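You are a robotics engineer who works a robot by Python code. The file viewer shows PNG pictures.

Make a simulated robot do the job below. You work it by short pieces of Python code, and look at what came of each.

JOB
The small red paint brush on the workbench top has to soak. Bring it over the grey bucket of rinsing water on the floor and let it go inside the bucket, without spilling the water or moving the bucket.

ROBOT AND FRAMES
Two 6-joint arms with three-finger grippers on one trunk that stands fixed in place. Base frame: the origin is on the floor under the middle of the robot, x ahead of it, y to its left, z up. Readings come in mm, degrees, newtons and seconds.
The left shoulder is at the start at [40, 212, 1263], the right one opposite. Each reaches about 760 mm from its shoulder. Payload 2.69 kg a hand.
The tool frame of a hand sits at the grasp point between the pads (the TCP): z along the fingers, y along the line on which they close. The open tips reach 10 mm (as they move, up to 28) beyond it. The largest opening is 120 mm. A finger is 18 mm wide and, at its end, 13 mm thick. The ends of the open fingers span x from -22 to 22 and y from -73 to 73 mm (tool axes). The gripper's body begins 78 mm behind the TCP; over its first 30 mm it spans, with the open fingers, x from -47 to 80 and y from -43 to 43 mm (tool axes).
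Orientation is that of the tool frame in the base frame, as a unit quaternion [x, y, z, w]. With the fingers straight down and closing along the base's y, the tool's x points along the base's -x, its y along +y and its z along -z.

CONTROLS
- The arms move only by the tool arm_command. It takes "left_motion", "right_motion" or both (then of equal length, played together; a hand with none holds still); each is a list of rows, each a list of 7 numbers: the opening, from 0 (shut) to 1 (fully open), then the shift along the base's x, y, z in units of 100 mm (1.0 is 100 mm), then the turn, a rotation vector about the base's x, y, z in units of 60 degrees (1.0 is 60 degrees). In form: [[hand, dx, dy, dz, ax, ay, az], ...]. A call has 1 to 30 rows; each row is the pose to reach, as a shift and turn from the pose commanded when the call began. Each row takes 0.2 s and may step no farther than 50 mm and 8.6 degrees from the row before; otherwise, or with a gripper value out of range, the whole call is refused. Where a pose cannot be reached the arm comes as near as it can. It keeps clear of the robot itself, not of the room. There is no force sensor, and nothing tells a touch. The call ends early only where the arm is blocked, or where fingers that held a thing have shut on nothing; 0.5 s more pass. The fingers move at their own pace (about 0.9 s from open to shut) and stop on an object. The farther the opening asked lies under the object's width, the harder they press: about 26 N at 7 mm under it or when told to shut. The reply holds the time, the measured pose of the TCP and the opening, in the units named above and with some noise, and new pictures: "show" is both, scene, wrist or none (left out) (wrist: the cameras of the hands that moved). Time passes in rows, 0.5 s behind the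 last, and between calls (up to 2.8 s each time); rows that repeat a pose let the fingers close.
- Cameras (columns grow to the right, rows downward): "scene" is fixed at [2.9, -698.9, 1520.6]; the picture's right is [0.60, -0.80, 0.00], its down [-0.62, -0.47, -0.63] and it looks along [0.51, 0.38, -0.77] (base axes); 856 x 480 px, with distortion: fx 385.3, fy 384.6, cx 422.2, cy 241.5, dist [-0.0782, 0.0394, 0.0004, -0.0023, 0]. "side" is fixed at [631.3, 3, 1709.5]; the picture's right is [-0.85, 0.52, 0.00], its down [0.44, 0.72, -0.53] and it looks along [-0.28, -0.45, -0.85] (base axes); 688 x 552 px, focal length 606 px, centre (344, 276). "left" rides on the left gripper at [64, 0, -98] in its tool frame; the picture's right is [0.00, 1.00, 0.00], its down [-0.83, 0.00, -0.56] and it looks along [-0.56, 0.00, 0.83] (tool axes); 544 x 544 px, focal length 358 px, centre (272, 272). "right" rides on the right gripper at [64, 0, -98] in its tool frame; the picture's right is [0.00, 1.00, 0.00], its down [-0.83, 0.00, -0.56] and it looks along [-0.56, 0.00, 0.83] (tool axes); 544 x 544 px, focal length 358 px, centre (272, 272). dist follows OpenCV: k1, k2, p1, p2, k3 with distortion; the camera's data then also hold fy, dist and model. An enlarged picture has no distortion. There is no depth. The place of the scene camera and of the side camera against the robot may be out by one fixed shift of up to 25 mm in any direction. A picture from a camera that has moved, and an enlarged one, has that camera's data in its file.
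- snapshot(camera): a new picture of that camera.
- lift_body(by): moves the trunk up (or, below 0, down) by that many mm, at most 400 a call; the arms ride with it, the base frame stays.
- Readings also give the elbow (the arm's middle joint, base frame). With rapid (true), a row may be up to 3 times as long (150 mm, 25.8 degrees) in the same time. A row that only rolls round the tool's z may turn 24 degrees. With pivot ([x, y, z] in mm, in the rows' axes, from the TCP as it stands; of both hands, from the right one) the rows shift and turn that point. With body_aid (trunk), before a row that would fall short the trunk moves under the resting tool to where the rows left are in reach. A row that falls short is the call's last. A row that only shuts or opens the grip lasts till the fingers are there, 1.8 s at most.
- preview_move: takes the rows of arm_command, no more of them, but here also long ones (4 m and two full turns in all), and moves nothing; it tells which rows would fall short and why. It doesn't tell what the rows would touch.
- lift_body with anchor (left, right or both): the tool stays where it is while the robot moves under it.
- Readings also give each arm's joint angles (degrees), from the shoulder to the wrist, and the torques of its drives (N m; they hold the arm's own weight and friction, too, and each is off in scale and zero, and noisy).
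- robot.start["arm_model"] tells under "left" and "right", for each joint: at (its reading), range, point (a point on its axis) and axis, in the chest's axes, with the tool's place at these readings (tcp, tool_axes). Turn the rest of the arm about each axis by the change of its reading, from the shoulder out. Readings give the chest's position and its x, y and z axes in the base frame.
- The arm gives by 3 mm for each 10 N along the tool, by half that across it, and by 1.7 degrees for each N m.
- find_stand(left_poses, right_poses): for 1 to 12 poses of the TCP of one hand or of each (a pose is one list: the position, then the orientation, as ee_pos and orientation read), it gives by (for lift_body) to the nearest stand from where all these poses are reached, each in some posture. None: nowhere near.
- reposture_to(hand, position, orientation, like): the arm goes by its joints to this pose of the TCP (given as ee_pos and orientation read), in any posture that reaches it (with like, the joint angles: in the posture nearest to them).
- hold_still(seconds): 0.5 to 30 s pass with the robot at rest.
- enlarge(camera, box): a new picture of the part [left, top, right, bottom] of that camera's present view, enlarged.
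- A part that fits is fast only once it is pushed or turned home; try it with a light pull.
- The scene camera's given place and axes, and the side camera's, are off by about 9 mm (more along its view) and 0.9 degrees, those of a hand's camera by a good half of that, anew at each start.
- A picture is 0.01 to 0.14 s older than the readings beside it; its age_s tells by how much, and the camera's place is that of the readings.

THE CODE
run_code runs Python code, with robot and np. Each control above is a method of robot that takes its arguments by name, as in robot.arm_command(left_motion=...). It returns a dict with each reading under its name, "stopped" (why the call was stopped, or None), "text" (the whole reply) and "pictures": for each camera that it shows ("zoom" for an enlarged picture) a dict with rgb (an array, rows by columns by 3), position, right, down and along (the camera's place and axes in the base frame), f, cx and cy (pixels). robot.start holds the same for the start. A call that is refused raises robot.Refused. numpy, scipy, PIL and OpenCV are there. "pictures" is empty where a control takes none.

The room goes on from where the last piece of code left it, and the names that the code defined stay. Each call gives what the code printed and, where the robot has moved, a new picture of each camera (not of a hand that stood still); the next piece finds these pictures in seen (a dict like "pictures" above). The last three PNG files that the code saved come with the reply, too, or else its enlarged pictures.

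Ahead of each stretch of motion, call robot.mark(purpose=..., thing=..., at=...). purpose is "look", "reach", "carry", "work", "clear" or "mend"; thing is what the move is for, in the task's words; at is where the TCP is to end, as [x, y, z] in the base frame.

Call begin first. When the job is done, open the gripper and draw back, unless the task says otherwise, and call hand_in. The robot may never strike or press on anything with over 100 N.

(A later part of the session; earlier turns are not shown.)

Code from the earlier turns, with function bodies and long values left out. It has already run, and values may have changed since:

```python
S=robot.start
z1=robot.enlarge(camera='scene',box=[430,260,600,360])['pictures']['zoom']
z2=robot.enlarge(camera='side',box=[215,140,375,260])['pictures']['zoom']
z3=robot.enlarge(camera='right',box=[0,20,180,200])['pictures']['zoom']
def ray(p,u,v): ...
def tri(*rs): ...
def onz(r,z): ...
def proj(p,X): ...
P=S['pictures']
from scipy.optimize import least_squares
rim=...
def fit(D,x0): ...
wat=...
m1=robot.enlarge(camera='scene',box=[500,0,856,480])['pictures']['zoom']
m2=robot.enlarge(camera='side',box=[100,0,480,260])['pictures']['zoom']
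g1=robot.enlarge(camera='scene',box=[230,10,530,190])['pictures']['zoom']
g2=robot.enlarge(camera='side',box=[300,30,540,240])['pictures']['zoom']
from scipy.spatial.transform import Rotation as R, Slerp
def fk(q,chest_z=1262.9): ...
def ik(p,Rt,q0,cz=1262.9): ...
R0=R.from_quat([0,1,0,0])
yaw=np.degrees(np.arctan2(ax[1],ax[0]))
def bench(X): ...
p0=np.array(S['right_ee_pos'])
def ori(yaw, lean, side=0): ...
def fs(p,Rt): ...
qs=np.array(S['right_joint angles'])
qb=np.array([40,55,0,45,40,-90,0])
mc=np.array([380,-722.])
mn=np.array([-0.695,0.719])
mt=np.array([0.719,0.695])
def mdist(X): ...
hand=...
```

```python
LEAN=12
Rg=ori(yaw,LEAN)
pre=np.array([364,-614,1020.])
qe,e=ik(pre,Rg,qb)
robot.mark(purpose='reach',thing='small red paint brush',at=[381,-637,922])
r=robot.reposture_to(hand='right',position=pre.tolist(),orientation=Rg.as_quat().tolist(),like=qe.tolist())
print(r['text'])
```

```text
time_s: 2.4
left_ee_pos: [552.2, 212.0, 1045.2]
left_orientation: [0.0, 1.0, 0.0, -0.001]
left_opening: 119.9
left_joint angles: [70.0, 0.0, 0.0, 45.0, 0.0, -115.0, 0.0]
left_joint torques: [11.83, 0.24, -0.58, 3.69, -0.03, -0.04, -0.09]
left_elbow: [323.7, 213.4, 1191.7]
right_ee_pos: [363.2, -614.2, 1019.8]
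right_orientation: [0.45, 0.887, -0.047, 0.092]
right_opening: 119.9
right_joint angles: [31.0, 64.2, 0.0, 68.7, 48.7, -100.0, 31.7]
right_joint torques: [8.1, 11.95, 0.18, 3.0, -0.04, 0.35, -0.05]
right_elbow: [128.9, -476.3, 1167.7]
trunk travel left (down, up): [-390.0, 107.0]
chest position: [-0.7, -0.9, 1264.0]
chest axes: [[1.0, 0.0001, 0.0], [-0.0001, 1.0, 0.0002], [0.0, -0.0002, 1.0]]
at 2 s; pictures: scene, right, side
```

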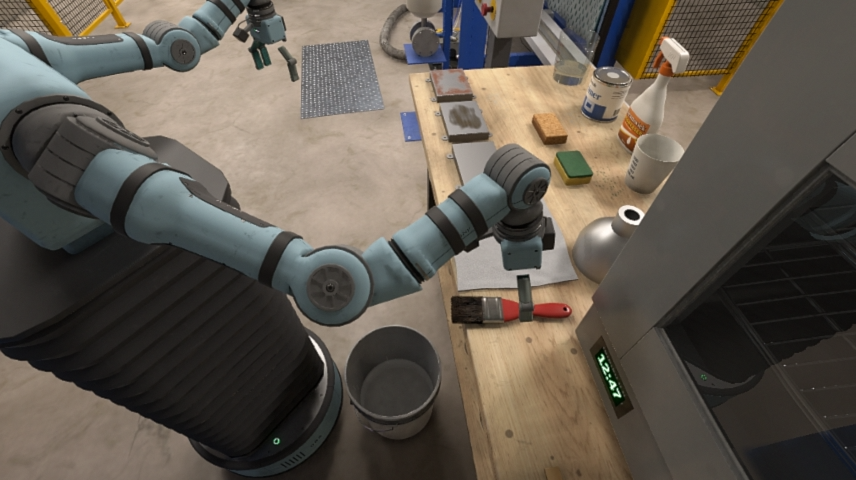

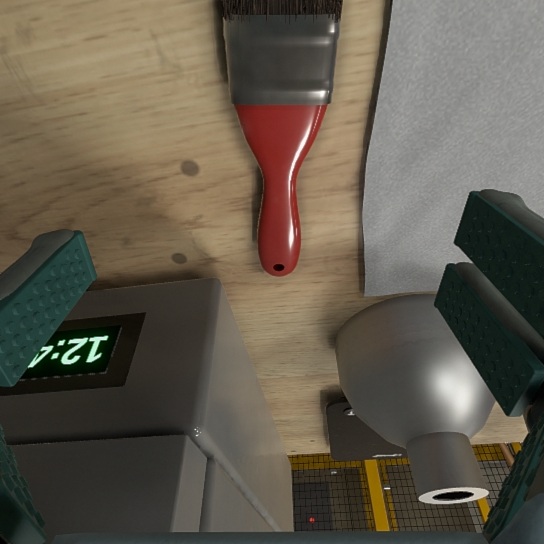

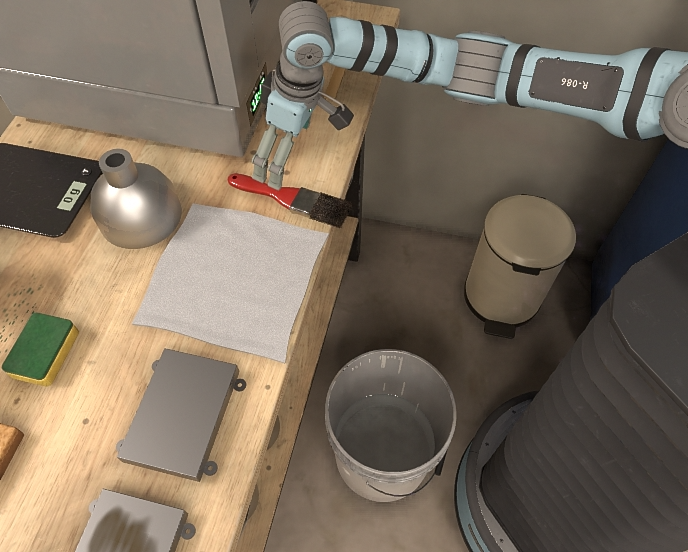

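```python
r1=r;H1=seen['right'];P1=dict(seen)
print({a:b for a,b in H1.items() if a!='rgb'})
h1=robot.enlarge(camera='right',box=[130,0,430,300])['pictures']['zoom']
h2=robot.enlarge(camera='side',box=[205,80,385,230])['pictures']['zoom']
h3=robot.enlarge(camera='scene',box=[410,215,640,345])['pictures']['zoom']
```

```text
{'position': array([ 312.9, -547. , 1103.8]), 'right': array([0.8, 0.6, 0. ]), 'down': array([ 0.4, -0.6,  0.7]), 'along': array([ 0.4, -0.6, -0.7]), 'f': 358.3, 'cx': 272.0, 'cy': 272.0, 'age_s': 0.019}
at 2 s; pictures: 065_zoom.png, 066_zoom.png, 067_zoom.png
```

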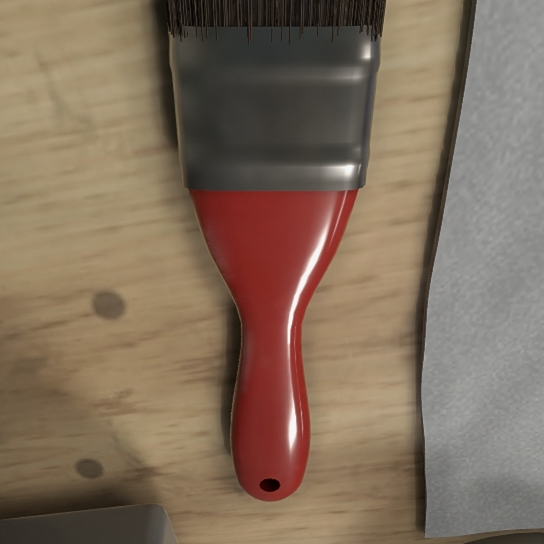

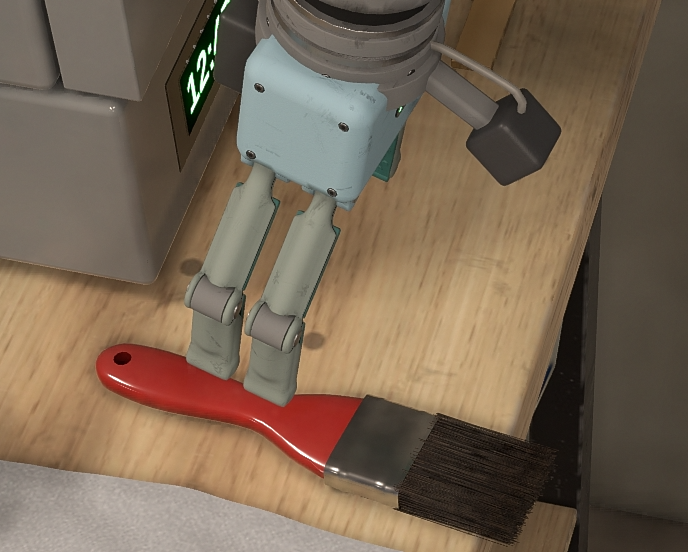

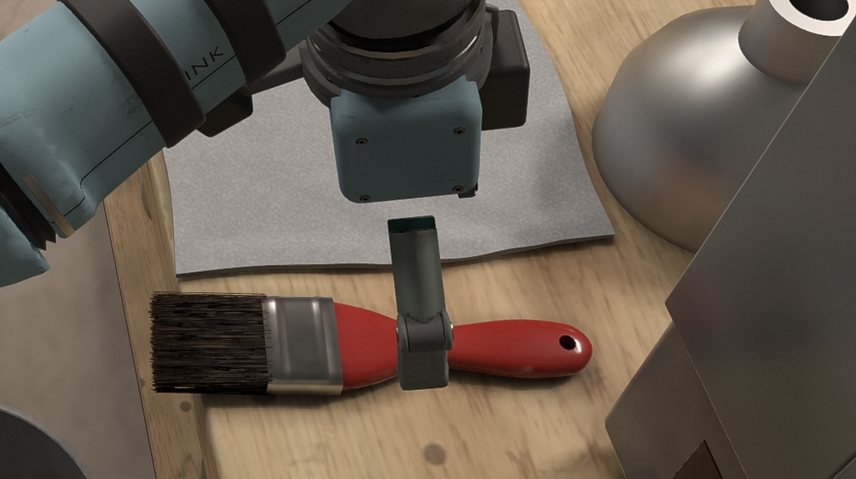

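```python
def pose(r): return np.array(r['right_ee_pos']),R.from_quat(r['right_orientation'])
T0=pose(S);T1=pose(r1)
def corr(p,c):
    B=np.array([p['right'],p['down'],p['along']],float).T
    B2=B@R.from_rotvec(np.radians(c[3:])).as_matrix()
    q={k:v for k,v in p.items() if k!='rgb'}
    q['position']=np.array(p['position'])+B@c[:3];q['right'],q['down'],q['along']=B2.T
    return q
static={
'hole':[(0,z1,660,232),(1,z2,85,178),(2,h1,270,485)],
'knot1':[(0,z1,488,378),(1,z2,308,158),(2,h1,108,304)],
'knot2':[(0,z1,705,434),(1,z2,165,72),(2,h1,89,468)],
'cloth1':[(0,z1,153,144),(1,z2,489,420),(2,z3,365,322)],
'cloth2':[(0,z1,722,92),(1,m2,168,369),(2,h1,426,537)],
'cloth3':[(0,m1,439,204),(1,P['side'],286,361),(2,P['right'],287,273)],
'cloth4':[(0,m1,537,198),(1,P['side'],134,323),(2,P['right'],166,364)],
'fer_h':[(0,z1,362,232),(1,z2,346,264),(2,h1,274,191),(2,z3,72,372)],
'fer_b':[(0,z1,268,228),(1,z2,431,289),(2,h1,276,26),(2,z3,140,296)],
'tip':[(0,z1,120,229),(1,z2,570,337),(2,z3,274,164)],
'vase':[(0,m1,627,214),(1,m2,27,290),(2,H1,453,496)],
}
# screws: (sign x, sign y, upper?) in the tool frame
screws=[(0,g1,T0,1,-1,0,465,205),(0,g1,T0,-1,-1,0,512,176),(0,g1,T0,1,-1,1,469,279),(0,g1,T0,-1,-1,1,513,246),
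(0,h3,T1,1,-1,0,361,141),(0,h3,T1,-1,-1,0,460,131),(0,h3,T1,1,-1,1,365,198),(0,h3,T1,-1,-1,1,458,188),
(1,g2,T0,-1,1,0,337,241),(1,g2,T0,1,1,0,412,207),(1,g2,T0,-1,1,1,327,312),(1,g2,T0,1,1,1,399,278),
(1,h2,T1,-1,1,0,259,88),(1,h2,T1,1,1,0,343,127),(1,h2,T1,-1,1,1,250,154),(1,h2,T1,1,1,1,332,191)]
known=[(0,g1,T0,[0,-73,10],538,440),(0,h3,T1,[0,-73,10],425,389),(1,g2,T0,[-13,73,10],352,519),(1,g2,T0,[13,73,10],404,493),(1,h2,T1,[-13,73,10],207,370),(1,h2,T1,[13,73,10],264,398)]
circ={'rim':[(0,)+rim['b1'],(1,)+rim['b2'],(2,)+rim['b3']],'wat':[(0,)+wat['b1'],(1,)+wat['b2'],(2,)+wat['b3']]}
def BA(verbose=True):
    names=list(static)
    X0=[tri(*[ray(p,u,v) for c,p,u,v in static[n]])[0] for n in names]
    x0=np.r_[np.zeros(18),19,43,-125,-92,292,-359,373,148,130,130,np.ravel(X0)]
    def lat(c,p,u,v,X,C):
        q=corr(p,C[c]);dep=(X-q['position'])@q['along']
        e=(proj(q,X)[0]-[u,v])*dep/q['f'];return e/np.hypot(1.0*dep/q['f'],0.6)
    def res(x):
        C=x[:18].reshape(3,6);a,b,za,zb=x[18:22];bk=x[22:28];X=x[28:].reshape(-1,3);o=[]
        o+=list((C[:2]/[10,10,12,.7,.7,.7]).ravel())+list(C[2]/[3,3,4,.4,.4,.4])
        o.append((b-43)/1.5)
        for n,Xi in zip(names,X):
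            for c,p,u,v in static[n]: o+=list(lat(c,p,u,v,Xi,C))
        for c,p,T,sx,sy,k,u,v in screws: o+=list(lat(c,p,u,v,T[0]+T[1].apply([sx*a,sy*b,(za,zb)[k]]),C))
        for c,p,T,xt,u,v in known: o+=list(lat(c,p,u,v,T[0]+T[1].apply(xt),C)/2)
        for n,(z,rad) in (('rim',bk[2:4]),('wat',bk[4:6])):
            for c,p,pts in circ[n]:
                q=corr(p,C[c])
                for u,v in pts:
                    Y=onz(ray(q,u,v),z);o.append((np.hypot(*(Y[:2]-bk[:2]))-rad)/2.5)
        D=dict(zip(names,X))
        o.append((D['knot1'][2]-D['knot2'][2])/.3)
        for k in '234': o.append((D['cloth1'][2]-D['cloth'+k][2])/1)
        return np.array(o)
    s=least_squares(res,x0,loss='soft_l1')
    x=s.x;sd=np.sqrt(np.diag(np.linalg.inv(s.jac.T@s.jac)))
    print('rms',np.sqrt(np.mean(s.fun**2)),'max',abs(s.fun).max());print(x[:18].reshape(3,6));print('screws',x[18:22],'bucket',x[22:28],sd[22:28])
    D=dict(zip(names,x[28:].reshape(-1,3)))
    for i,n in enumerate(names): print(n,D[n],sd[28+3*i:31+3*i])
    return x[:18].reshape(3,6),x[22:28],D
C,bk,D=BA()
hc=corr(h1,C[2]);zt=D['knot1'][2];zm=(zt+D['fer_h'][2])/2
for n,(a,b) in {'ferr':((186,186),(364,186)),'sh':((222,275),(324,275)),'neck':((242,330),(302,330)),'mid':((239,370),(305,370)),'belly':((231,440),(311,440))}.items():
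    A=onz(ray(hc,*a),zm);B=onz(ray(hc,*b),zm);print(n,(A+B)/2,np.linalg.norm(A-B).round(1))
print('end',onz(ray(hc,270,501),zm))
for uv in [(447,150),(433,260),(422,350),(422,430)]: print('cloth edge',onz(ray(hc,*uv),zt))
```

```text
rms 0.5579041346294161 max 2.267557325366271
[[ -1.7  -4.8 -10.7  -0.1  -0.5  -0. ]
 [ -6.6   3.5  -2.4  -0.    0.1   0.1]
 [  0.5  -2.5   9.1  -0.1  -0.1   0.3]]
screws [  17.1   42.  -124.7  -88.7] bucket [ 291.5 -353.8  369.1  149.3  122.7  131. ] [ 2.5  2.1  7.1  1.1 12.   1.7]
hole [ 430.2 -696.2  911.6] [0.8 1.3 1.8]
knot1 [ 343.  -670.5  897.2] [0.7 1.1 1.7]
knot2 [ 371.4 -744.3  897.2] [0.8 1.4 1.8]
cloth1 [ 349.9 -513.3  901.3] [0.8 0.9 1.8]
cloth2 [ 515.  -689.1  901.3] [1.1 1.6 1.9]
cloth3 [ 519.6 -349.5  901.5] [1.6 1.5 2. ]
cloth4 [ 683.5 -524.8  900.9] [2.  2.1 2.1]
fer_h [ 361.9 -604.2  910.5] [0.8 1.1 1.9]
fer_b [ 339.7 -574.1  911.9] [0.7 0.9 1.8]
tip [ 305.3 -526.6  908.8] [0.8 0.9 1.7]
vase [ 600.4 -715.1 1031.8] [1.3 1.9 1.8]
ferr [ 363.2 -605.1  903.9] 50.7
sh [ 379.2 -627.   903.9] 32.1
neck [ 390.9 -642.9  903.9] 20.2
mid [ 400.6 -655.8  903.9] 23.4
belly [ 420.2 -682.2  903.9] 31.3
end [ 440.8 -710.1  903.9]
cloth edge [ 398.3 -570.3  897.2]
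cloth edge [ 419.6 -595.3  897.2]
cloth edge [ 441.7 -621.   897.2]
cloth edge [ 469.3 -647.   897.2]
at 2 s; pictures: none, as the robot has not moved
```

```python
cur_p=pre.copy();cur_R=Rg
def rows_for(poses):
    return [[float(g)]+((np.array(p)-cur_p)/100).tolist()+(np.degrees((Rt*cur_R.inv()).as_rotvec())/60).tolist() for g,p,Rt in poses]
def go(poses,**k):
    global cur_p,cur_R
    r=robot.arm_command(right_motion=rows_for(poses),**k)
    cur_p=np.array(poses[-1][1],float);cur_R=poses[-1][2]
    print({a:r[a] for a in r if a.startswith('right') or a in('stopped','time_s','chest position','trunk travel left (down, up)')})
    return r
ss=lambda s:s*s*(3-2*s)
YAW=-53.6
G=np.array([355.2,-594.5,928.5]);Rv=ori(YAW,0)
sl=Slerp([0,1],R.concatenate([cur_R,Rv]))
N=6
poses=[(max(0.55,1-0.15*i),cur_p+(G-cur_p)*np.array([ss(min(1,i/4)),ss(min(1,i/4)),ss(i/N)]),sl(ss(min(1,i/4)))) for i in range(1,N+1)]
pv=robot.preview_move(right_motion=rows_for(poses));print(pv['text'])
```

```text
every row is in reach
at 2 s; pictures: scene, side
```

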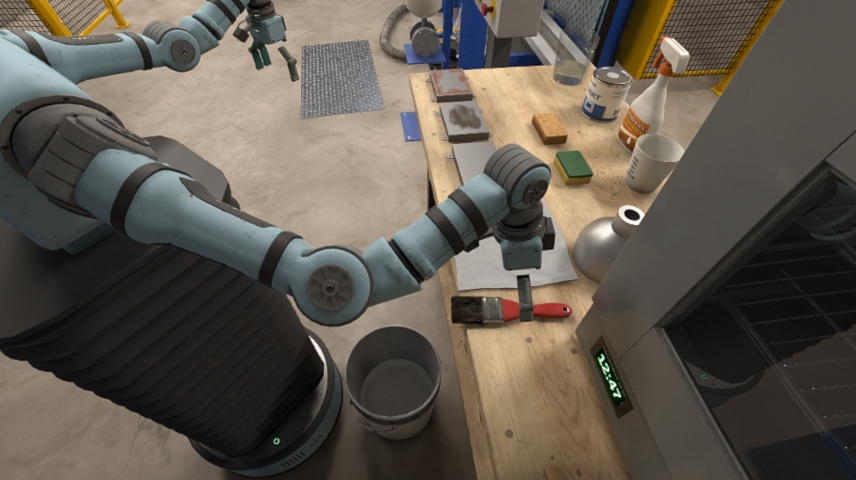

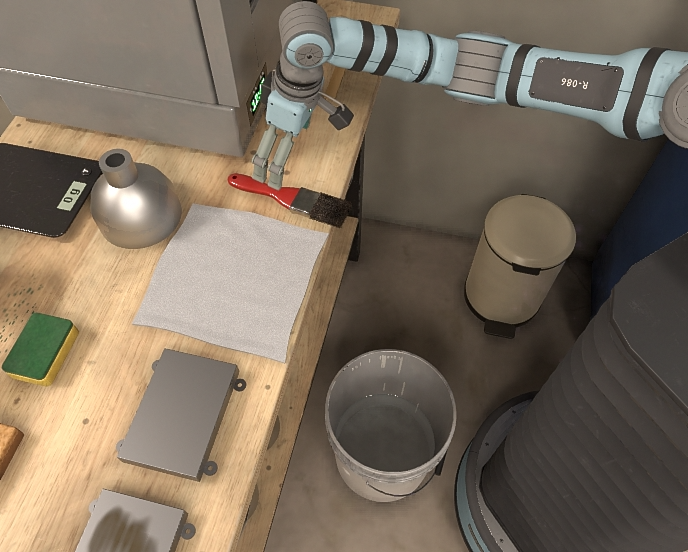

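```python
robot.mark(purpose='reach',thing='small red paint brush',at=G.tolist())
r2=go(poses)
k1=robot.enlarge(camera='scene',box=[430,260,600,360])['pictures']['zoom']
k2=robot.enlarge(camera='side',box=[245,140,375,245])['pictures']['zoom']
```

```text
{'stopped': None, 'time_s': 3.9, 'right_ee_pos': [356.1, -593.7, 929.5], 'right_orientation': [0.452, 0.892, -0.001, 0.0], 'right_opening': 66.5, 'right_joint angles': [36.2, 53.7, 0.0, 48.5, 40.8, -97.4, 21.1], 'right_joint torques': [9.12, 10.7, 0.05, 3.62, 0.09, 0.05, -0.06], 'right_elbow': [162.1, -449.0, 1140.3], "right joints allow a turn about the tool's z of": [150.0, -190.0], 'trunk travel left (down, up)': [-390.0, 107.0], 'chest position': [-0.5, -0.9, 1264.0]}
at 4 s; pictures: scene, right, side, 071_zoom.png, 072_zoom.png
```

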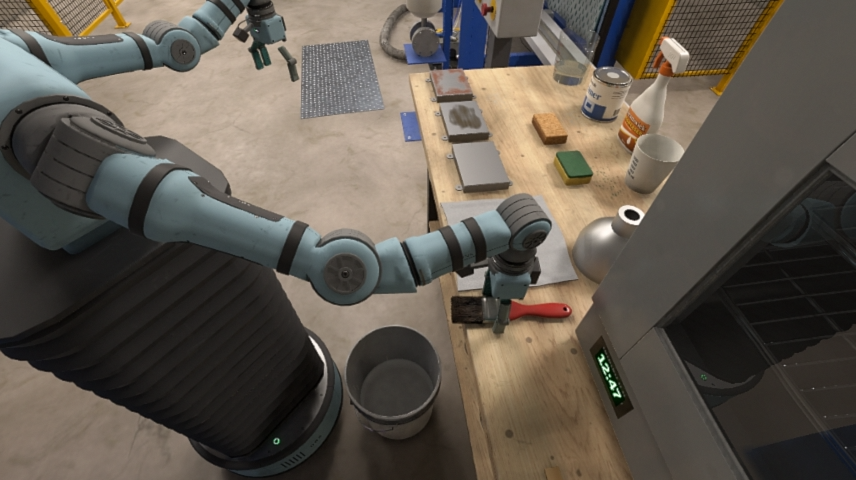

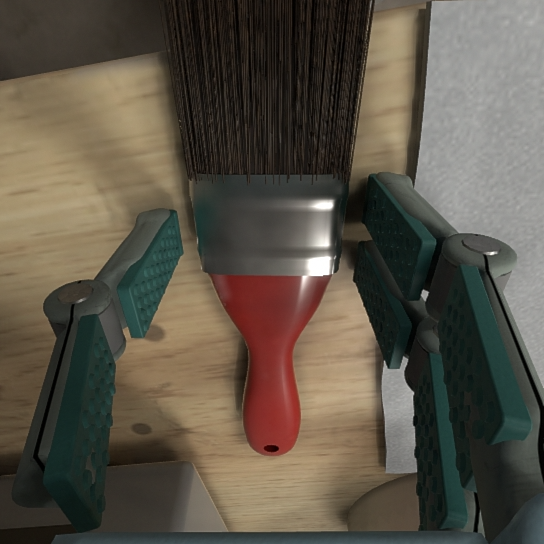

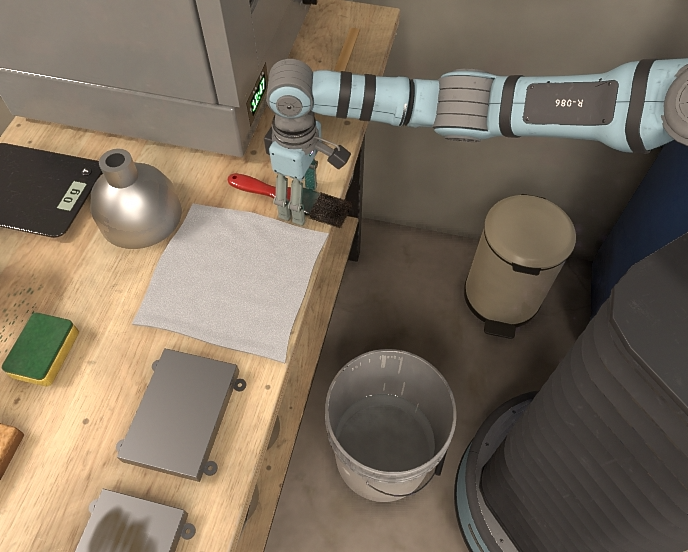

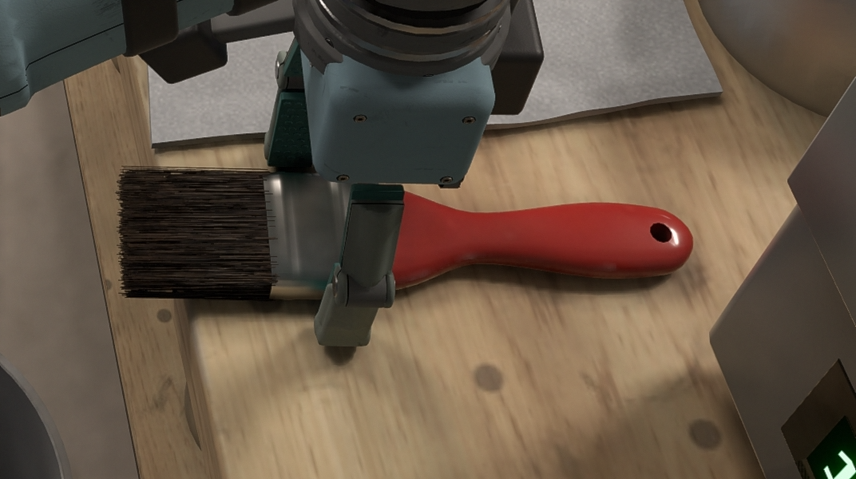

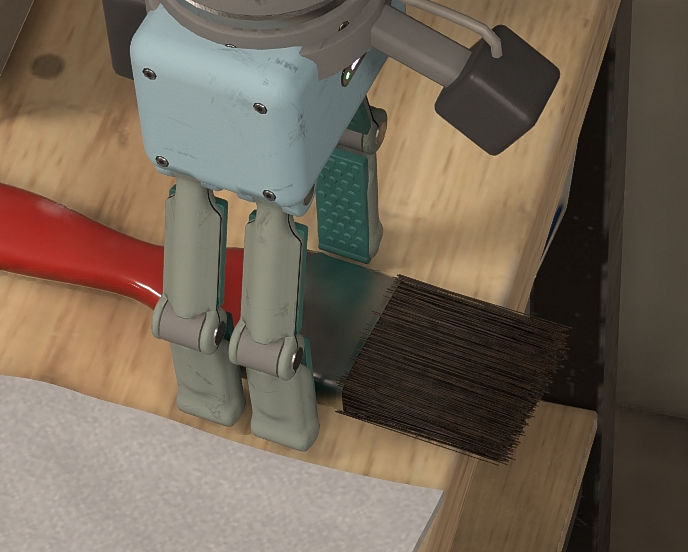

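```python
H2=seen['right'];T2=pose(r2)
static['hole'].append((2,H2,271.5,448));static['knot1'].append((2,H2,153,333));static['knot2'].append((2,H2,141.5,428))
static['cloth2'].append((2,H2,386.5,473));static['fer_h'].append((2,H2,270,275));static['fer_b'].append((2,H2,269,174.5));static['cloth1'].append((2,H2,431,1))
static['thumbA']=[(1,k2,368,263),(2,H2,177,210)];static['thumbB']=[(1,k2,319,250),(2,H2,183,246)]
screws+=[(0,k1,T2,1,-1,0,360,118),(0,k1,T2,-1,-1,0,469,120),(0,k1,T2,1,-1,1,343,179),(0,k1,T2,-1,-1,1,446,180),
(1,k2,T2,-1,1,0,150,73),(1,k2,T2,1,1,0,261,108),(1,k2,T2,-1,1,1,162,161),(1,k2,T2,1,1,1,269,195)]
C,bk,D=BA()
# camera box extent in tool frame
sc=corr(k2,C[1])
for uv,yy in [((560,68),-14),((506,25),-14),((540,118),14),((495,155),14)]:
    o,d=ray(sc,*uv);ot=T2[1].inv().apply(o-T2[0]);dt=T2[1].inv().apply(d);print(ot+dt*(yy-ot[1])/dt[1])
```

```text
rms 0.5876845218473922 max 2.02477881250677
[[ -1.9  -4.  -10.5   0.   -0.5   0. ]
 [ -6.8   2.7  -4.   -0.1   0.1   0.2]
 [  0.3  -3.1   7.7  -0.3  -0.    0.4]]
screws [  17.    42.3 -125.   -88.9] bucket [ 293.4 -352.2  368.8  149.5  122.5  131.1] [2.2 1.6 5.7 1.  9.8 1.6]
hole [ 430.6 -696.   911.4] [0.7 1.1 1.5]
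knot1 [ 343.5 -670.2  897.1] [0.6 0.9 1.4]
knot2 [ 371.8 -744.   897.1] [0.7 1.1 1.4]
cloth1 [ 350.1 -513.6  901. ] [0.7 0.8 1.5]
cloth2 [ 515.7 -688.8  901.5] [1.  1.3 1.6]
cloth3 [ 520.6 -349.1  901.3] [1.5 1.5 1.8]
cloth4 [ 684.7 -524.9  900.7] [1.8 1.9 1.8]
fer_h [ 362.2 -603.7  910.9] [0.7 0.9 1.7]
fer_b [ 339.9 -573.6  912.1] [0.6 0.7 1.6]
tip [ 305.6 -526.2  908.8] [0.8 0.8 1.5]
vase [ 600.8 -714.5 1033.1] [1.2 1.6 1.5]
thumbA [ 323.8 -605.4  902.5] [0.8 1.7 2.8]
thumbB [ 333.2 -620.8  898.6] [0.8 1.9 3.1]
[  83.9  -14.  -112.1]
[  67.3  -14.  -122.9]
[  88.9   14.  -121.8]
[  75.3   14.  -101. ]
at 4 s; pictures: none, as the robot has not moved
```

```python
G2=G+[0,0,-1.2]
robot.mark(purpose='reach',thing='small red paint brush',at=G2.tolist())
r3=go([(0.46,G2,Rv),(0.33,G2,Rv)])
u=np.array([np.cos(np.radians(YAW)),np.sin(np.radians(YAW)),0])
B=np.r_[bk[:2],0]-27*u;print(B)
from scipy.interpolate import PchipInterpolator
W=np.array([G2,G2+[-2,6,35],[341,-545,985],[310,-440,988],[284,-352,972],[B[0],B[1],915],[B[0],B[1],840]])
L=np.r_[0,np.cumsum(np.linalg.norm(np.diff(W,axis=0),axis=1))];f=PchipInterpolator(L,W)
v=np.array([10,22,34,42,45,45,45,45,45,42,34,24,12.]);sv=np.cumsum(v)/v.sum()*L[-1]
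carry=[(0.33,f(s),Rv) for s in sv]
q=np.array(r3['right_joint angles'])
for g,p,Rt in carry:
    q,e=ik(p,Rt,q);print(p,q,round(e,1),'handle end from bench',bench(p+143*u).round())
print(robot.preview_move(right_motion=rows_for(carry+[(0.33,np.r_[B[:2],z],Rv) for z in (750,680,640,620,610,600,590)]))['text'])
```

```text
{'stopped': None, 'time_s': 4.6, 'right_ee_pos': [357.5, -593.3, 928.0], 'right_orientation': [0.451, 0.893, 0.0, 0.0], 'right_opening': 51.0, 'right_joint angles': [36.3, 53.7, 0.0, 48.1, 40.9, -97.0, 20.8], 'right_joint torques': [8.8, 10.04, 0.07, 3.5, -0.03, 0.01, -0.06], 'right_elbow': [162.1, -449.0, 1140.3], "right joints allow a turn about the tool's z of": [150.0, -190.0], 'trunk travel left (down, up)': [-390.0, 107.0], 'chest position': [-0.6, -0.7, 1264.0]}
[ 277.3 -330.5    0. ]
[ 355.  -593.9  938.5] [ 36.   54.8   0.   50.4  42.  -98.9  21.8] 0.0 handle end from bench -203.0
[ 353.6 -589.8  958.8] [  35.2   56.5    0.    55.2   44.3 -102.5   24.4] 0.0 handle end from bench -199.0
[ 347.6 -568.5  978.3] [  29.3   59.9    0.    67.2   51.8 -106.3   33.1] 0.0 handle end from bench -180.0
[ 336.5 -529.4  985.9] [  19.4   64.4    0.    82.6   62.3 -106.1   46.7] 0.0 handle end from bench -144.0
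[ 324.3 -488.1  987.4] [  11.3   68.2    0.    95.8   69.4 -103.4   59.2] 0.0 handle end from bench -106.0
[ 311.8 -446.2  988. ] [   6.6   69.9    0.   107.3   72.6 -102.2   70.2] 0.0 handle end from bench -67.0
[ 298.7 -401.6  985.2] [   5.7   66.3    0.   117.8   71.4 -105.9   80. ] 0.0 handle end from bench -26.0
[ 286.6 -360.5  976. ] [   6.6   57.4    0.   125.9   66.4 -114.1   86.4] 0.0 handle end from bench 12.0
[ 279.7 -338.   950. ] [   2.9   50.8    0.   128.6   59.4 -115.    86.1] 3.0 handle end from bench 33.0
[ 277.3 -330.5  907.1] [  -0.6   41.6    0.   125.3   47.2 -115.    78.7] 0.2 handle end from bench 40.0
[ 277.3 -330.5  875.1] [  -3.3   37.5    0.   121.1   40.6 -111.1   73.3] 0.0 handle end from bench 40.0
[ 277.3 -330.5  851.8] [  -4.7   34.6    0.   117.5   36.5 -107.8   69.6] 0.0 handle end from bench 40.0
[ 277.3 -330.5  840. ] [  -5.3   33.2    0.   115.6   34.6 -106.1   67.9] 0.0 handle end from bench 40.0
every row is in reach
at 5 s; pictures: scene, right, side
```

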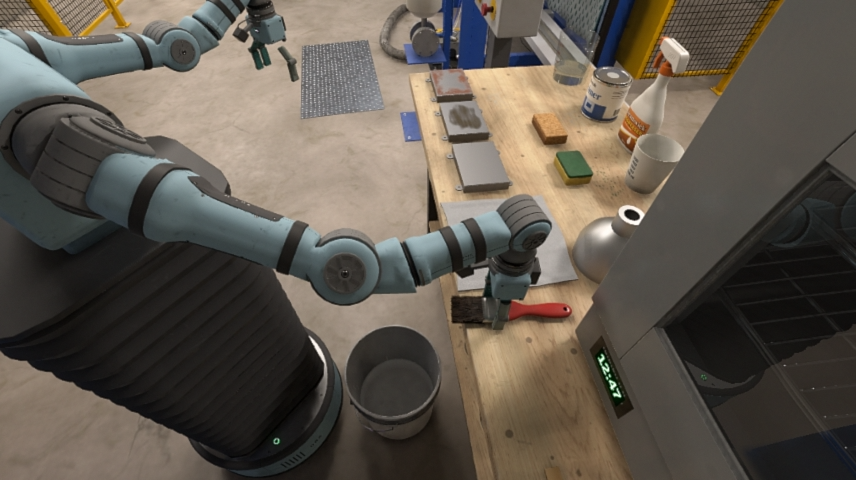

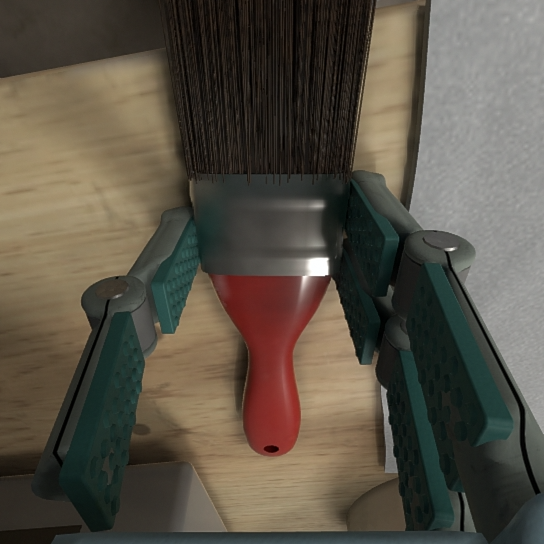

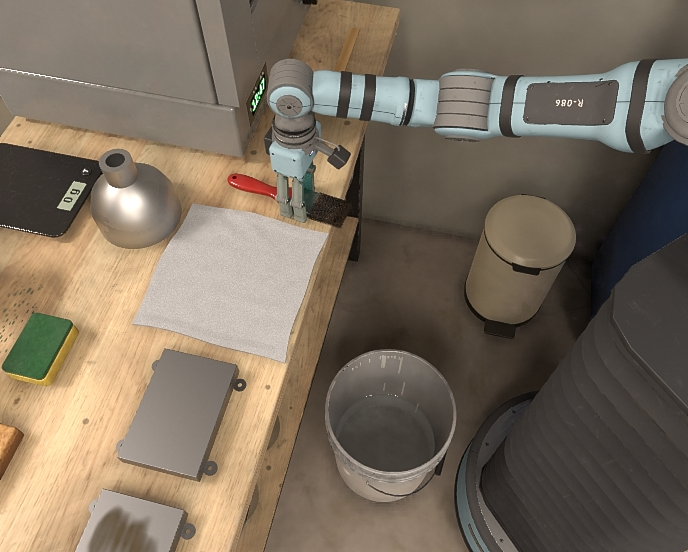

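```python
robot.mark(purpose='carry',thing='small red paint brush',at=[float(B[0]),float(B[1]),215])
r4=go([(0.33,G2+[0,0.5,9],Rv),(0.33,G2+[-2,4,27],Rv),(0.33,G2+[-6,15,42],Rv)])
W=np.array([cur_p,[330,-525,976],[299,-440,976],[273,-368,962],[268,-343,915],[B[0],B[1],840]])
L=np.r_[0,np.cumsum(np.linalg.norm(np.diff(W,axis=0),axis=1))];f=PchipInterpolator(L,W)
v=np.array([15,30,40,43,43,43,40,38,34,26,13.]);sv=np.cumsum(v)/v.sum()*L[-1]
carry=[(0.33,f(s),Rv) for s in sv]
q=np.array(r4['right_joint angles'])
for g,p,Rt in carry:
    q,e=ik(p,Rt,q);print(p,q,round(e,1),'handle end from bench',bench(p+143*u).round())
print(robot.preview_move(right_motion=rows_for(carry))['text'])
k3=robot.enlarge(camera='scene',box=[420,240,600,350])['pictures']['zoom']
```

```text
{'stopped': None, 'time_s': 5.7, 'right_ee_pos': [350.6, -579.8, 968.7], 'right_orientation': [0.451, 0.893, 0.001, -0.001], 'right_opening': 51.0, 'right_joint angles': [32.2, 58.1, 0.0, 61.1, 48.0, -104.5, 28.6], 'right_joint torques': [9.4, 10.71, 0.12, 2.97, -0.04, -0.07, -0.11], 'right_elbow': [143.0, -458.8, 1148.7], "right joints allow a turn about the tool's z of": [140.0, -200.0], 'trunk travel left (down, up)': [-390.0, 107.0], 'chest position': [-0.8, -0.7, 1264.0]}
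[ 344.4 -565.8  971.7] [  26.8   60.4    0.    68.6   53.5 -105.    34.4] 0.0 handle end from bench -176.0
[ 334.8 -538.3  975.4] [  18.6   64.2    0.    80.    61.6 -104.    44.4] 0.0 handle end from bench -149.0
[ 321.6 -501.6  976. ] [   9.1   69.1    0.    92.8   69.5 -100.1   56.2] 0.0 handle end from bench -114.0
[ 307.1 -462.1  976. ] [  1.2  73.9   0.  104.6  74.7 -95.2  67.7] 0.0 handle end from bench -75.0
[ 292.2 -421.9  975.1] [ -2.9  75.4   0.  115.3  75.5 -93.5  78.1] 0.0 handle end from bench -36.0
[ 276.8 -380.8  967.1] [ -2.5  68.8   0.  124.6  71.  -99.8  86.1] 0.0 handle end from bench 4.0
[ 270.1 -355.7  947.6] [  -1.7   58.3    0.   128.    63.1 -107.4   86.9] 0.0 handle end from bench 27.0
[ 268.  -341.7  910.1] [  -3.9   47.8    0.   126.3   51.9 -110.    81.5] 0.0 handle end from bench 38.0
[ 270.3 -334.3  878.4] [  -5.    40.3    0.   122.5   43.2 -109.6   75.3] 0.0 handle end from bench 42.0
[ 274.5 -331.   853.1] [  -5.3   35.3    0.   118.2   37.2 -107.6   70.3] 0.0 handle end from bench 42.0
[ 277.3 -330.5  840. ] [  -5.3   33.2    0.   115.6   34.6 -106.1   67.9] 0.0 handle end from bench 40.0
every row is in reach
at 6 s; pictures: scene, right, side, 079_zoom.png
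```

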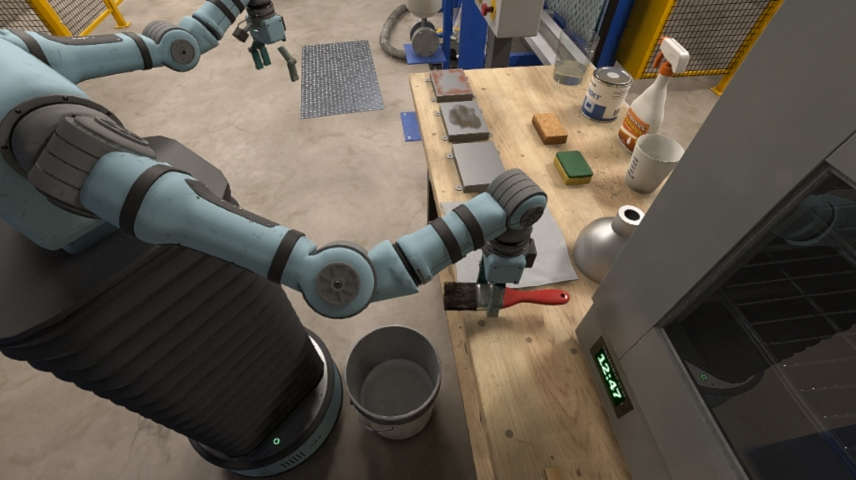

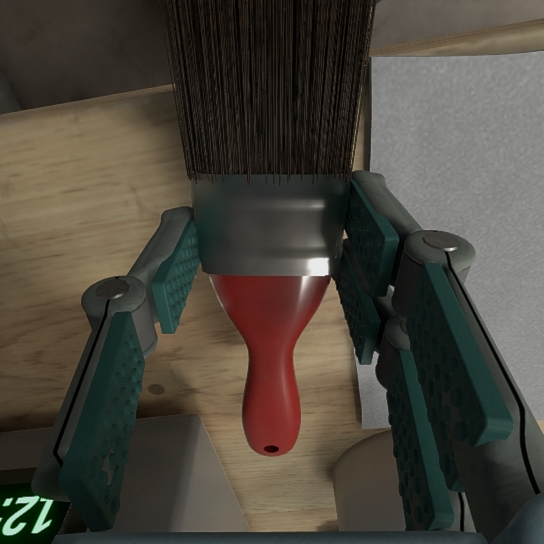

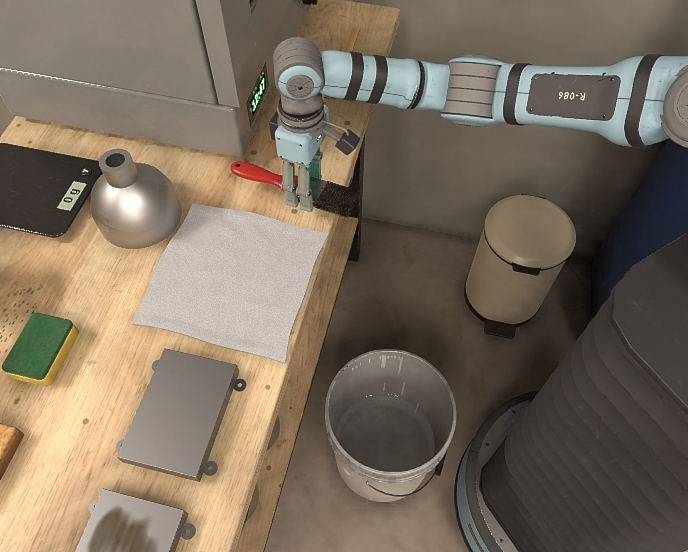

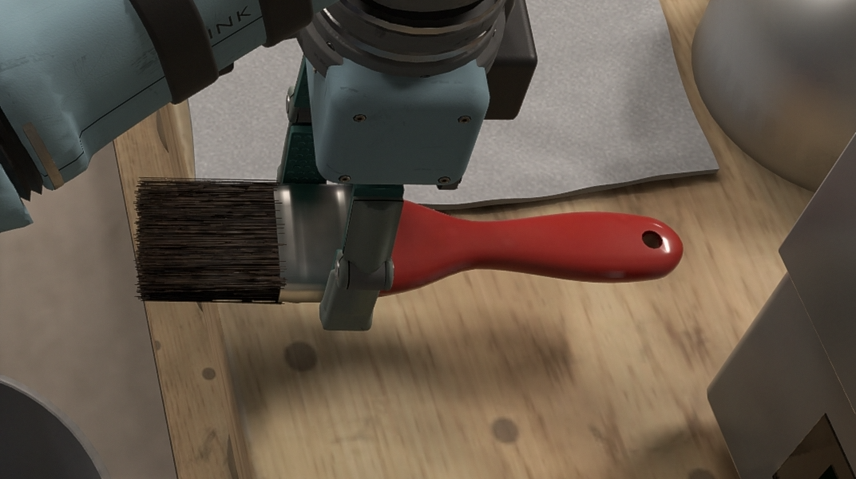

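```python
r5=go(carry)
```

```text
{'stopped': None, 'time_s': 8.4, 'right_ee_pos': [277.4, -332.4, 839.6], 'right_orientation': [0.451, 0.893, 0.0, 0.0], 'right_opening': 51.0, 'right_joint angles': [-5.6, 33.9, 0.0, 115.3, 35.2, -105.4, 68.0], 'right_joint torques': [5.47, 5.38, 0.07, 3.5, -0.06, 0.1, -0.14], 'right_elbow': [47.1, -376.1, 1020.0], "right joints allow a turn about the tool's z of": [100.0, -240.0], 'trunk travel left (down, up)': [-390.0, 107.0], 'chest position': [-0.4, -0.8, 1264.0]}
at 8 s; pictures: scene, right, side
```

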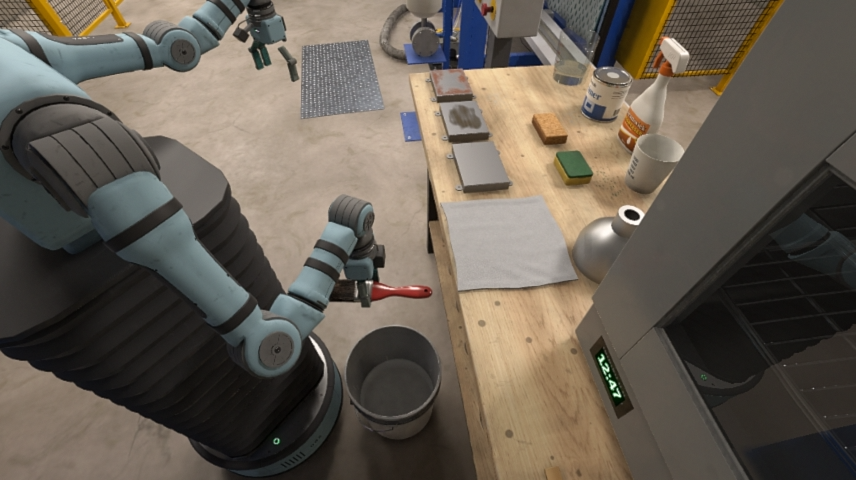

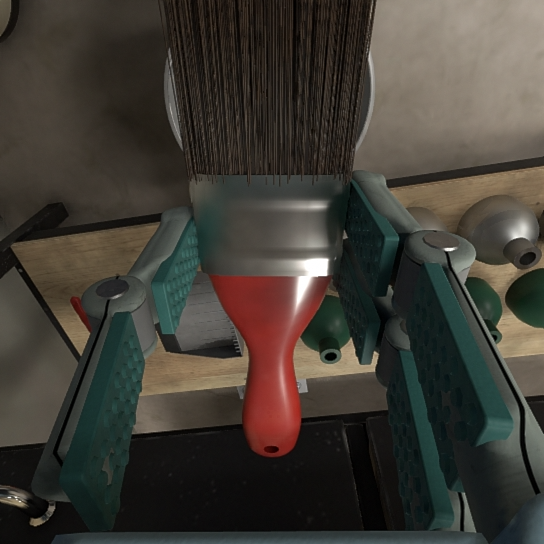

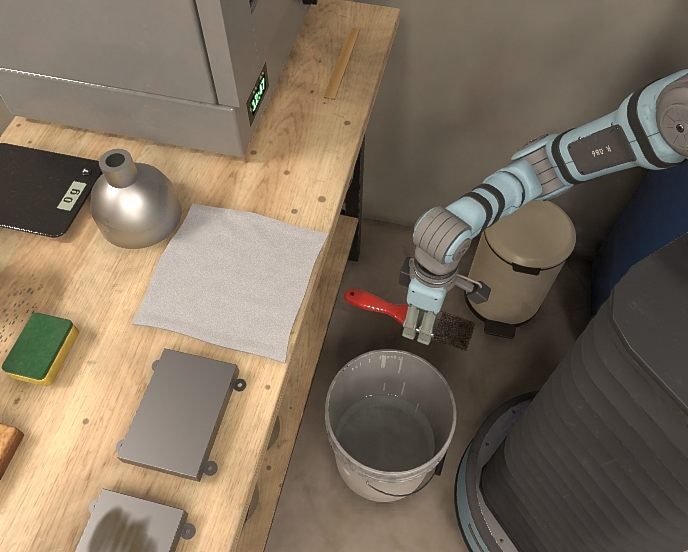

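```python
H5=seen['right'];T5=pose(r5)
n1=robot.enlarge(camera='side',box=[215,140,375,260])['pictures']['zoom']
r6=robot.lift_body(by=-390)
print(r6['text'])
cur_p=cur_p+[0,0,r6['chest position'][2]-r5['chest position'][2]]
n2=robot.enlarge(camera='scene',box=[290,300,510,430])['pictures']['zoom']
n3=robot.enlarge(camera='side',box=[290,315,500,490])['pictures']['zoom']
```

```text
time_s: 13.6
left_ee_pos: [553.7, 212.3, 656.3]
left_orientation: [0.0, 1.0, 0.0, -0.001]
left_opening: 119.9
left_joint angles: [70.1, 0.0, 0.0, 44.9, 0.0, -115.1, 0.0]
left_joint torques: [11.1, -0.07, -0.54, 3.87, -0.04, 0.0, -0.1]
left_elbow: [326.2, 211.5, 801.8]
right_ee_pos: [278.4, -331.8, 451.6]
right_orientation: [0.451, 0.893, 0.0, 0.0]
right_opening: 51.0
right_joint angles: [-5.4, 33.8, 0.0, 115.4, 35.2, -105.6, 68.0]
right_joint torques: [5.03, 5.64, 0.13, 3.61, -0.07, 0.09, -0.13]
right_elbow: [43.7, -374.2, 628.6]
trunk travel left (down, up): [0.0, 497.0]
chest position: [-0.2, 0.3, 874.0]
chest axes: [[1.0, 0.0, -0.0002], [0.0, 1.0, 0.0001], [0.0002, -0.0001, 1.0]]
at 14 s; pictures: scene, right, left, side, 083_zoom.png, 085_zoom.png, 086_zoom.png
```

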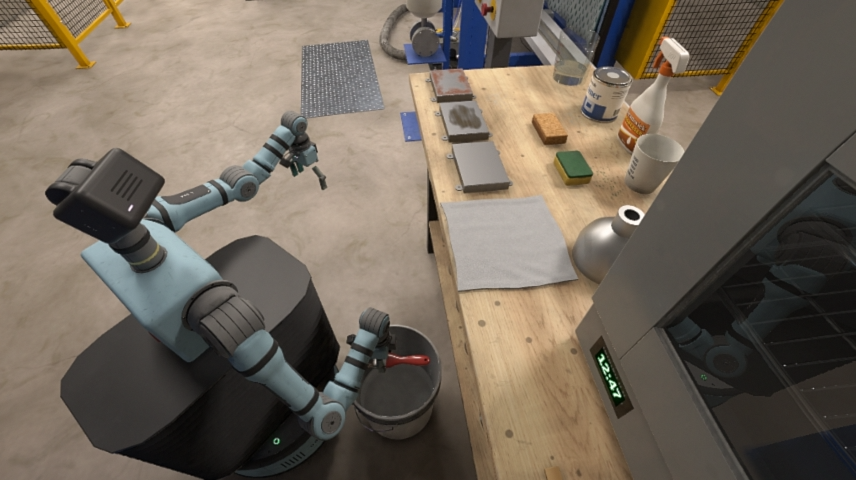

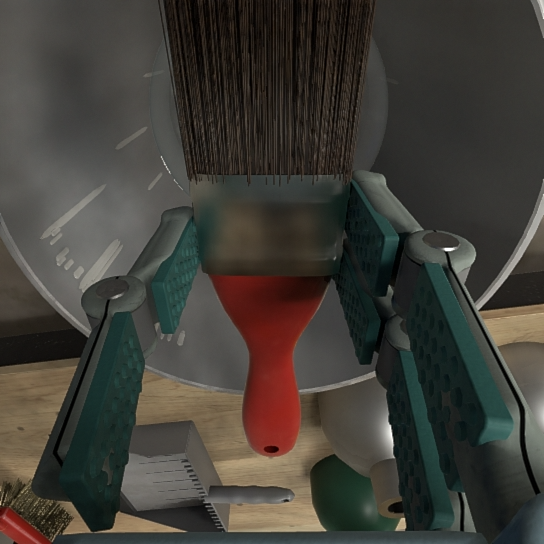

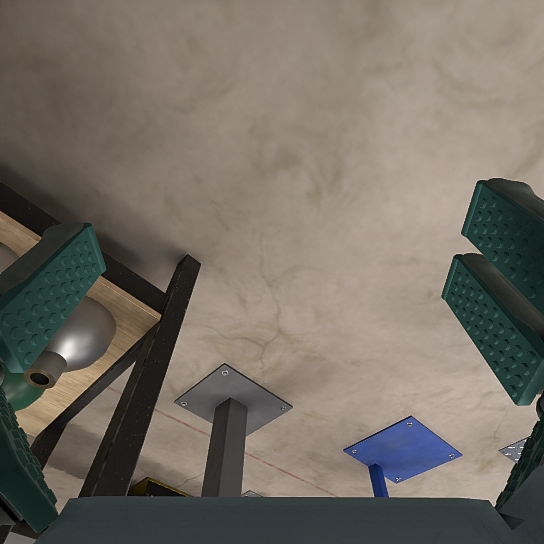

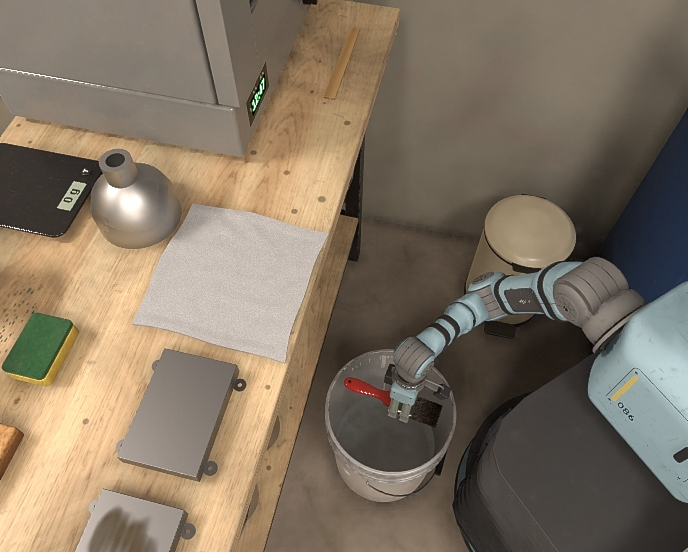

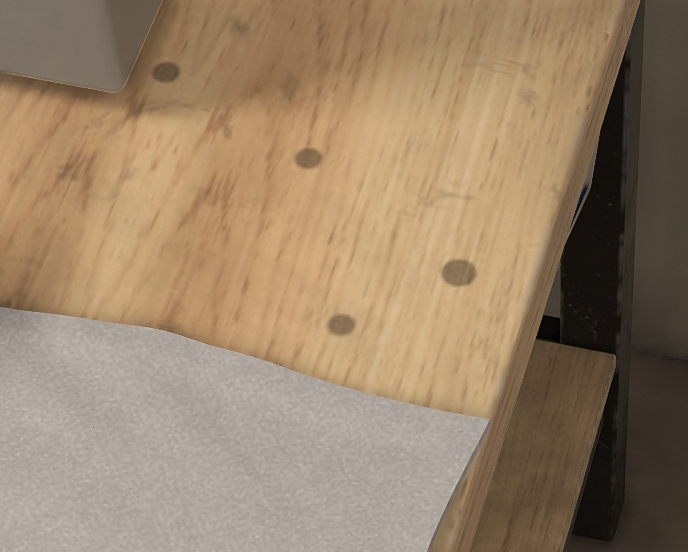

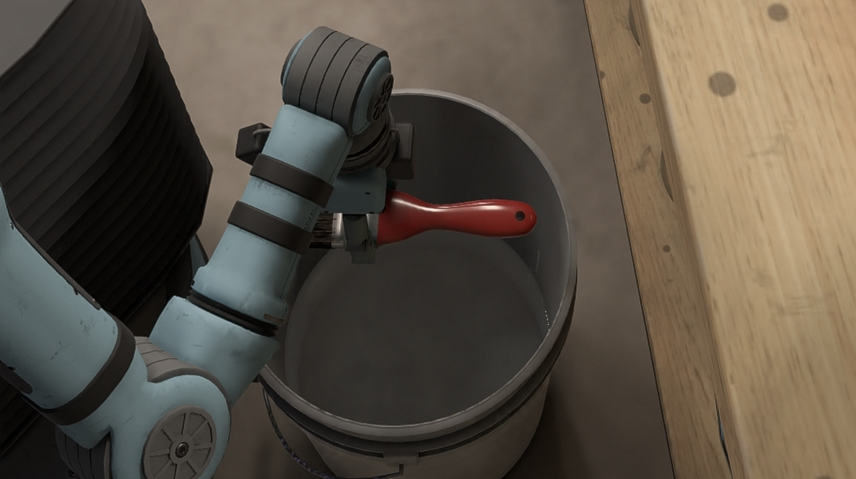

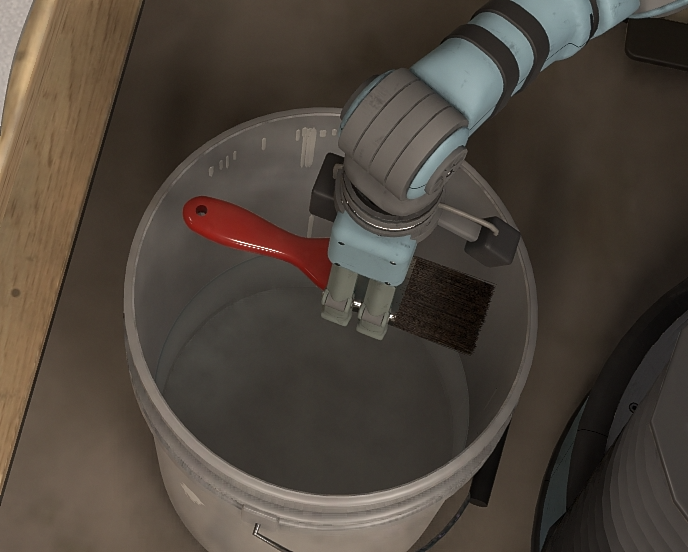

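```python
H6=seen['right'];T6=pose(r6)
T3=pose(r3)
hole_t=T2[1].inv().apply(D['hole']-T2[0]);hole_t[2]-=1;print('hole in tool',hole_t)
known+=[(0,n2,T6,hole_t,520,215),(1,n3,T6,hole_t,202,210)]
screws+=[(1,n3,T6,-1,1,0,341,243),(1,n3,T6,1,1,0,392,262)]
circ['rim']+=[(2,H6,[(0,234),(30,283),(70,328),(160,379),(220,394),(325,391),(368,380),(490,302),(530,246)]),(2,H5,[(164,85),(375,85),(182,147),(358,147)])]
circ['wat']+=[(2,H6,[(151,105),(162,159),(176,183),(388,105),(380,152)])]
C,bk,D=BA()
hc=corr(H6,C[2])
print('inner radius',[np.hypot(*(onz(ray(hc,*uv),bk[2])[:2]-bk[:2])).round(1) for uv in [(0,213),(35,273),(220,388),(325,385),(485,295)]])
print('bucket centre in tool',T6[1].inv().apply(np.r_[bk[:2],bk[2]]-T6[0]),'cmd',cur_p,'meas',T6[0])
e1=robot.enlarge(camera='right',box=[0,150,250,400])['pictures']['zoom']
```

```text
hole in tool [-126.5   -0.4   17.3]
rms 0.612588509419593 max 1.9950421295106968
[[ -0.9  -5.8 -10.4  -0.2  -0.6  -0.1]
 [ -7.8   3.5  -4.8  -0.1   0.2   0.1]
 [ -0.1  -2.9   8.   -0.1   0.1   0.3]]
screws [  17.    42.1 -124.7  -88.5] bucket [ 290.1 -352.9  366.3  149.7  119.3  131.1] [0.9 1.1 1.7 0.7 5.6 1.4]
hole [ 430.4 -695.9  910.7] [0.7 0.9 1.3]
knot1 [ 343.2 -670.3  896.5] [0.6 0.7 1.2]
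knot2 [ 371.6 -744.   896.5] [0.6 0.9 1.2]
cloth1 [ 349.6 -513.7  900.1] [0.5 0.6 1.3]
cloth2 [ 515.5 -688.6  900.6] [0.9 1.  1.3]
cloth3 [ 519.9 -348.8  900.3] [1.3 1.3 1.5]
cloth4 [ 684.4 -524.5  899.7] [1.6 1.6 1.6]
fer_h [ 361.8 -603.7  910.4] [0.6 0.8 1.7]
fer_b [ 339.5 -573.7  911.6] [0.6 0.6 1.5]
tip [ 305.  -526.4  908.2] [0.6 0.7 1.3]
vase [ 601.  -714.4 1032.2] [1.1 1.3 1.3]
thumbA [ 323.4 -605.4  902.3] [0.8 1.7 2.6]
thumbB [ 332.9 -620.6  898.5] [0.8 1.8 2.8]
inner radius [np.float64(143.4), np.float64(142.7), np.float64(143.3), np.float64(141.4), np.float64(143.0)]
bucket centre in tool [-23.9  -3.2  85.3] cmd [ 277.3 -330.5  450. ] meas [ 278.4 -331.8  451.6]
at 14 s; pictures: 088_zoom.png
```

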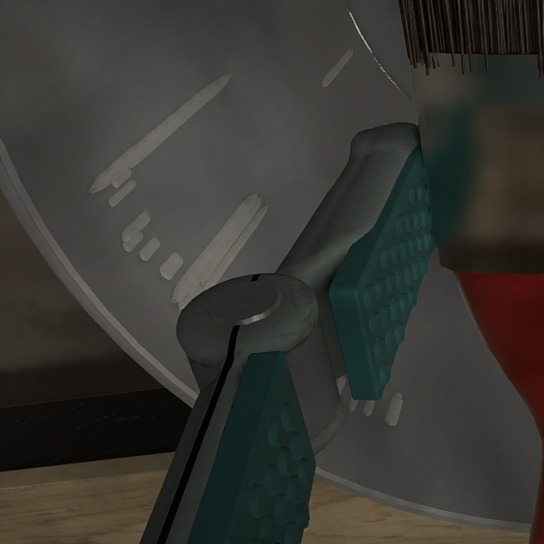

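```python
Bt=np.array([273.3,-330.2,203.])
q,e=ik(Bt,Rv,[12,17,0,37,21,-52,37],874);print(q,e,fk(q,874)[2][[3,4,5]])
N=11
down=[(0.33,cur_p+(Bt-cur_p)*np.array([min(1,i/2),min(1,i/2),ss(i/N)]),Rv) for i in range(1,N+1)]
t=robot.preview_move(right_motion=rows_for(down))['text'];print(t)
if t.strip().startswith('every row is in reach'):
    robot.mark(purpose='carry',thing='small red paint brush',at=Bt.tolist())
    r7=go(down)
    o2=robot.enlarge(camera='scene',box=[290,315,510,445])['pictures']['zoom']
    o3=robot.enlarge(camera='side',box=[290,335,500,510])['pictures']['zoom']
```

```text
[  9.7  13.7   0.   38.3  17.8 -49.7  39.6] 5.935048650076315e-13 [[ 115.2 -281.9  598. ]
 [ 153.1 -300.2  528.4]
 [ 273.3 -330.2  423.4]]
every row is in reach
{'stopped': None, 'time_s': 16.2, 'right_ee_pos': [274.2, -331.0, 203.2], 'right_orientation': [0.451, 0.893, 0.0, 0.0], 'right_opening': 51.0, 'right_joint angles': [9.8, 13.8, 0.0, 37.8, 18.1, -49.4, 39.2], 'right_joint torques': [7.08, 3.95, 0.0, 3.03, -0.06, 0.04, -0.1], 'right_elbow': [116.4, -283.7, 598.7], "right joints allow a turn about the tool's z of": [130.0, -210.0], 'trunk travel left (down, up)': [0.0, 497.0], 'chest position': [-0.3, 0.3, 874.1]}
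at 16 s; pictures: scene, right, side, 091_zoom.png, 092_zoom.png
```

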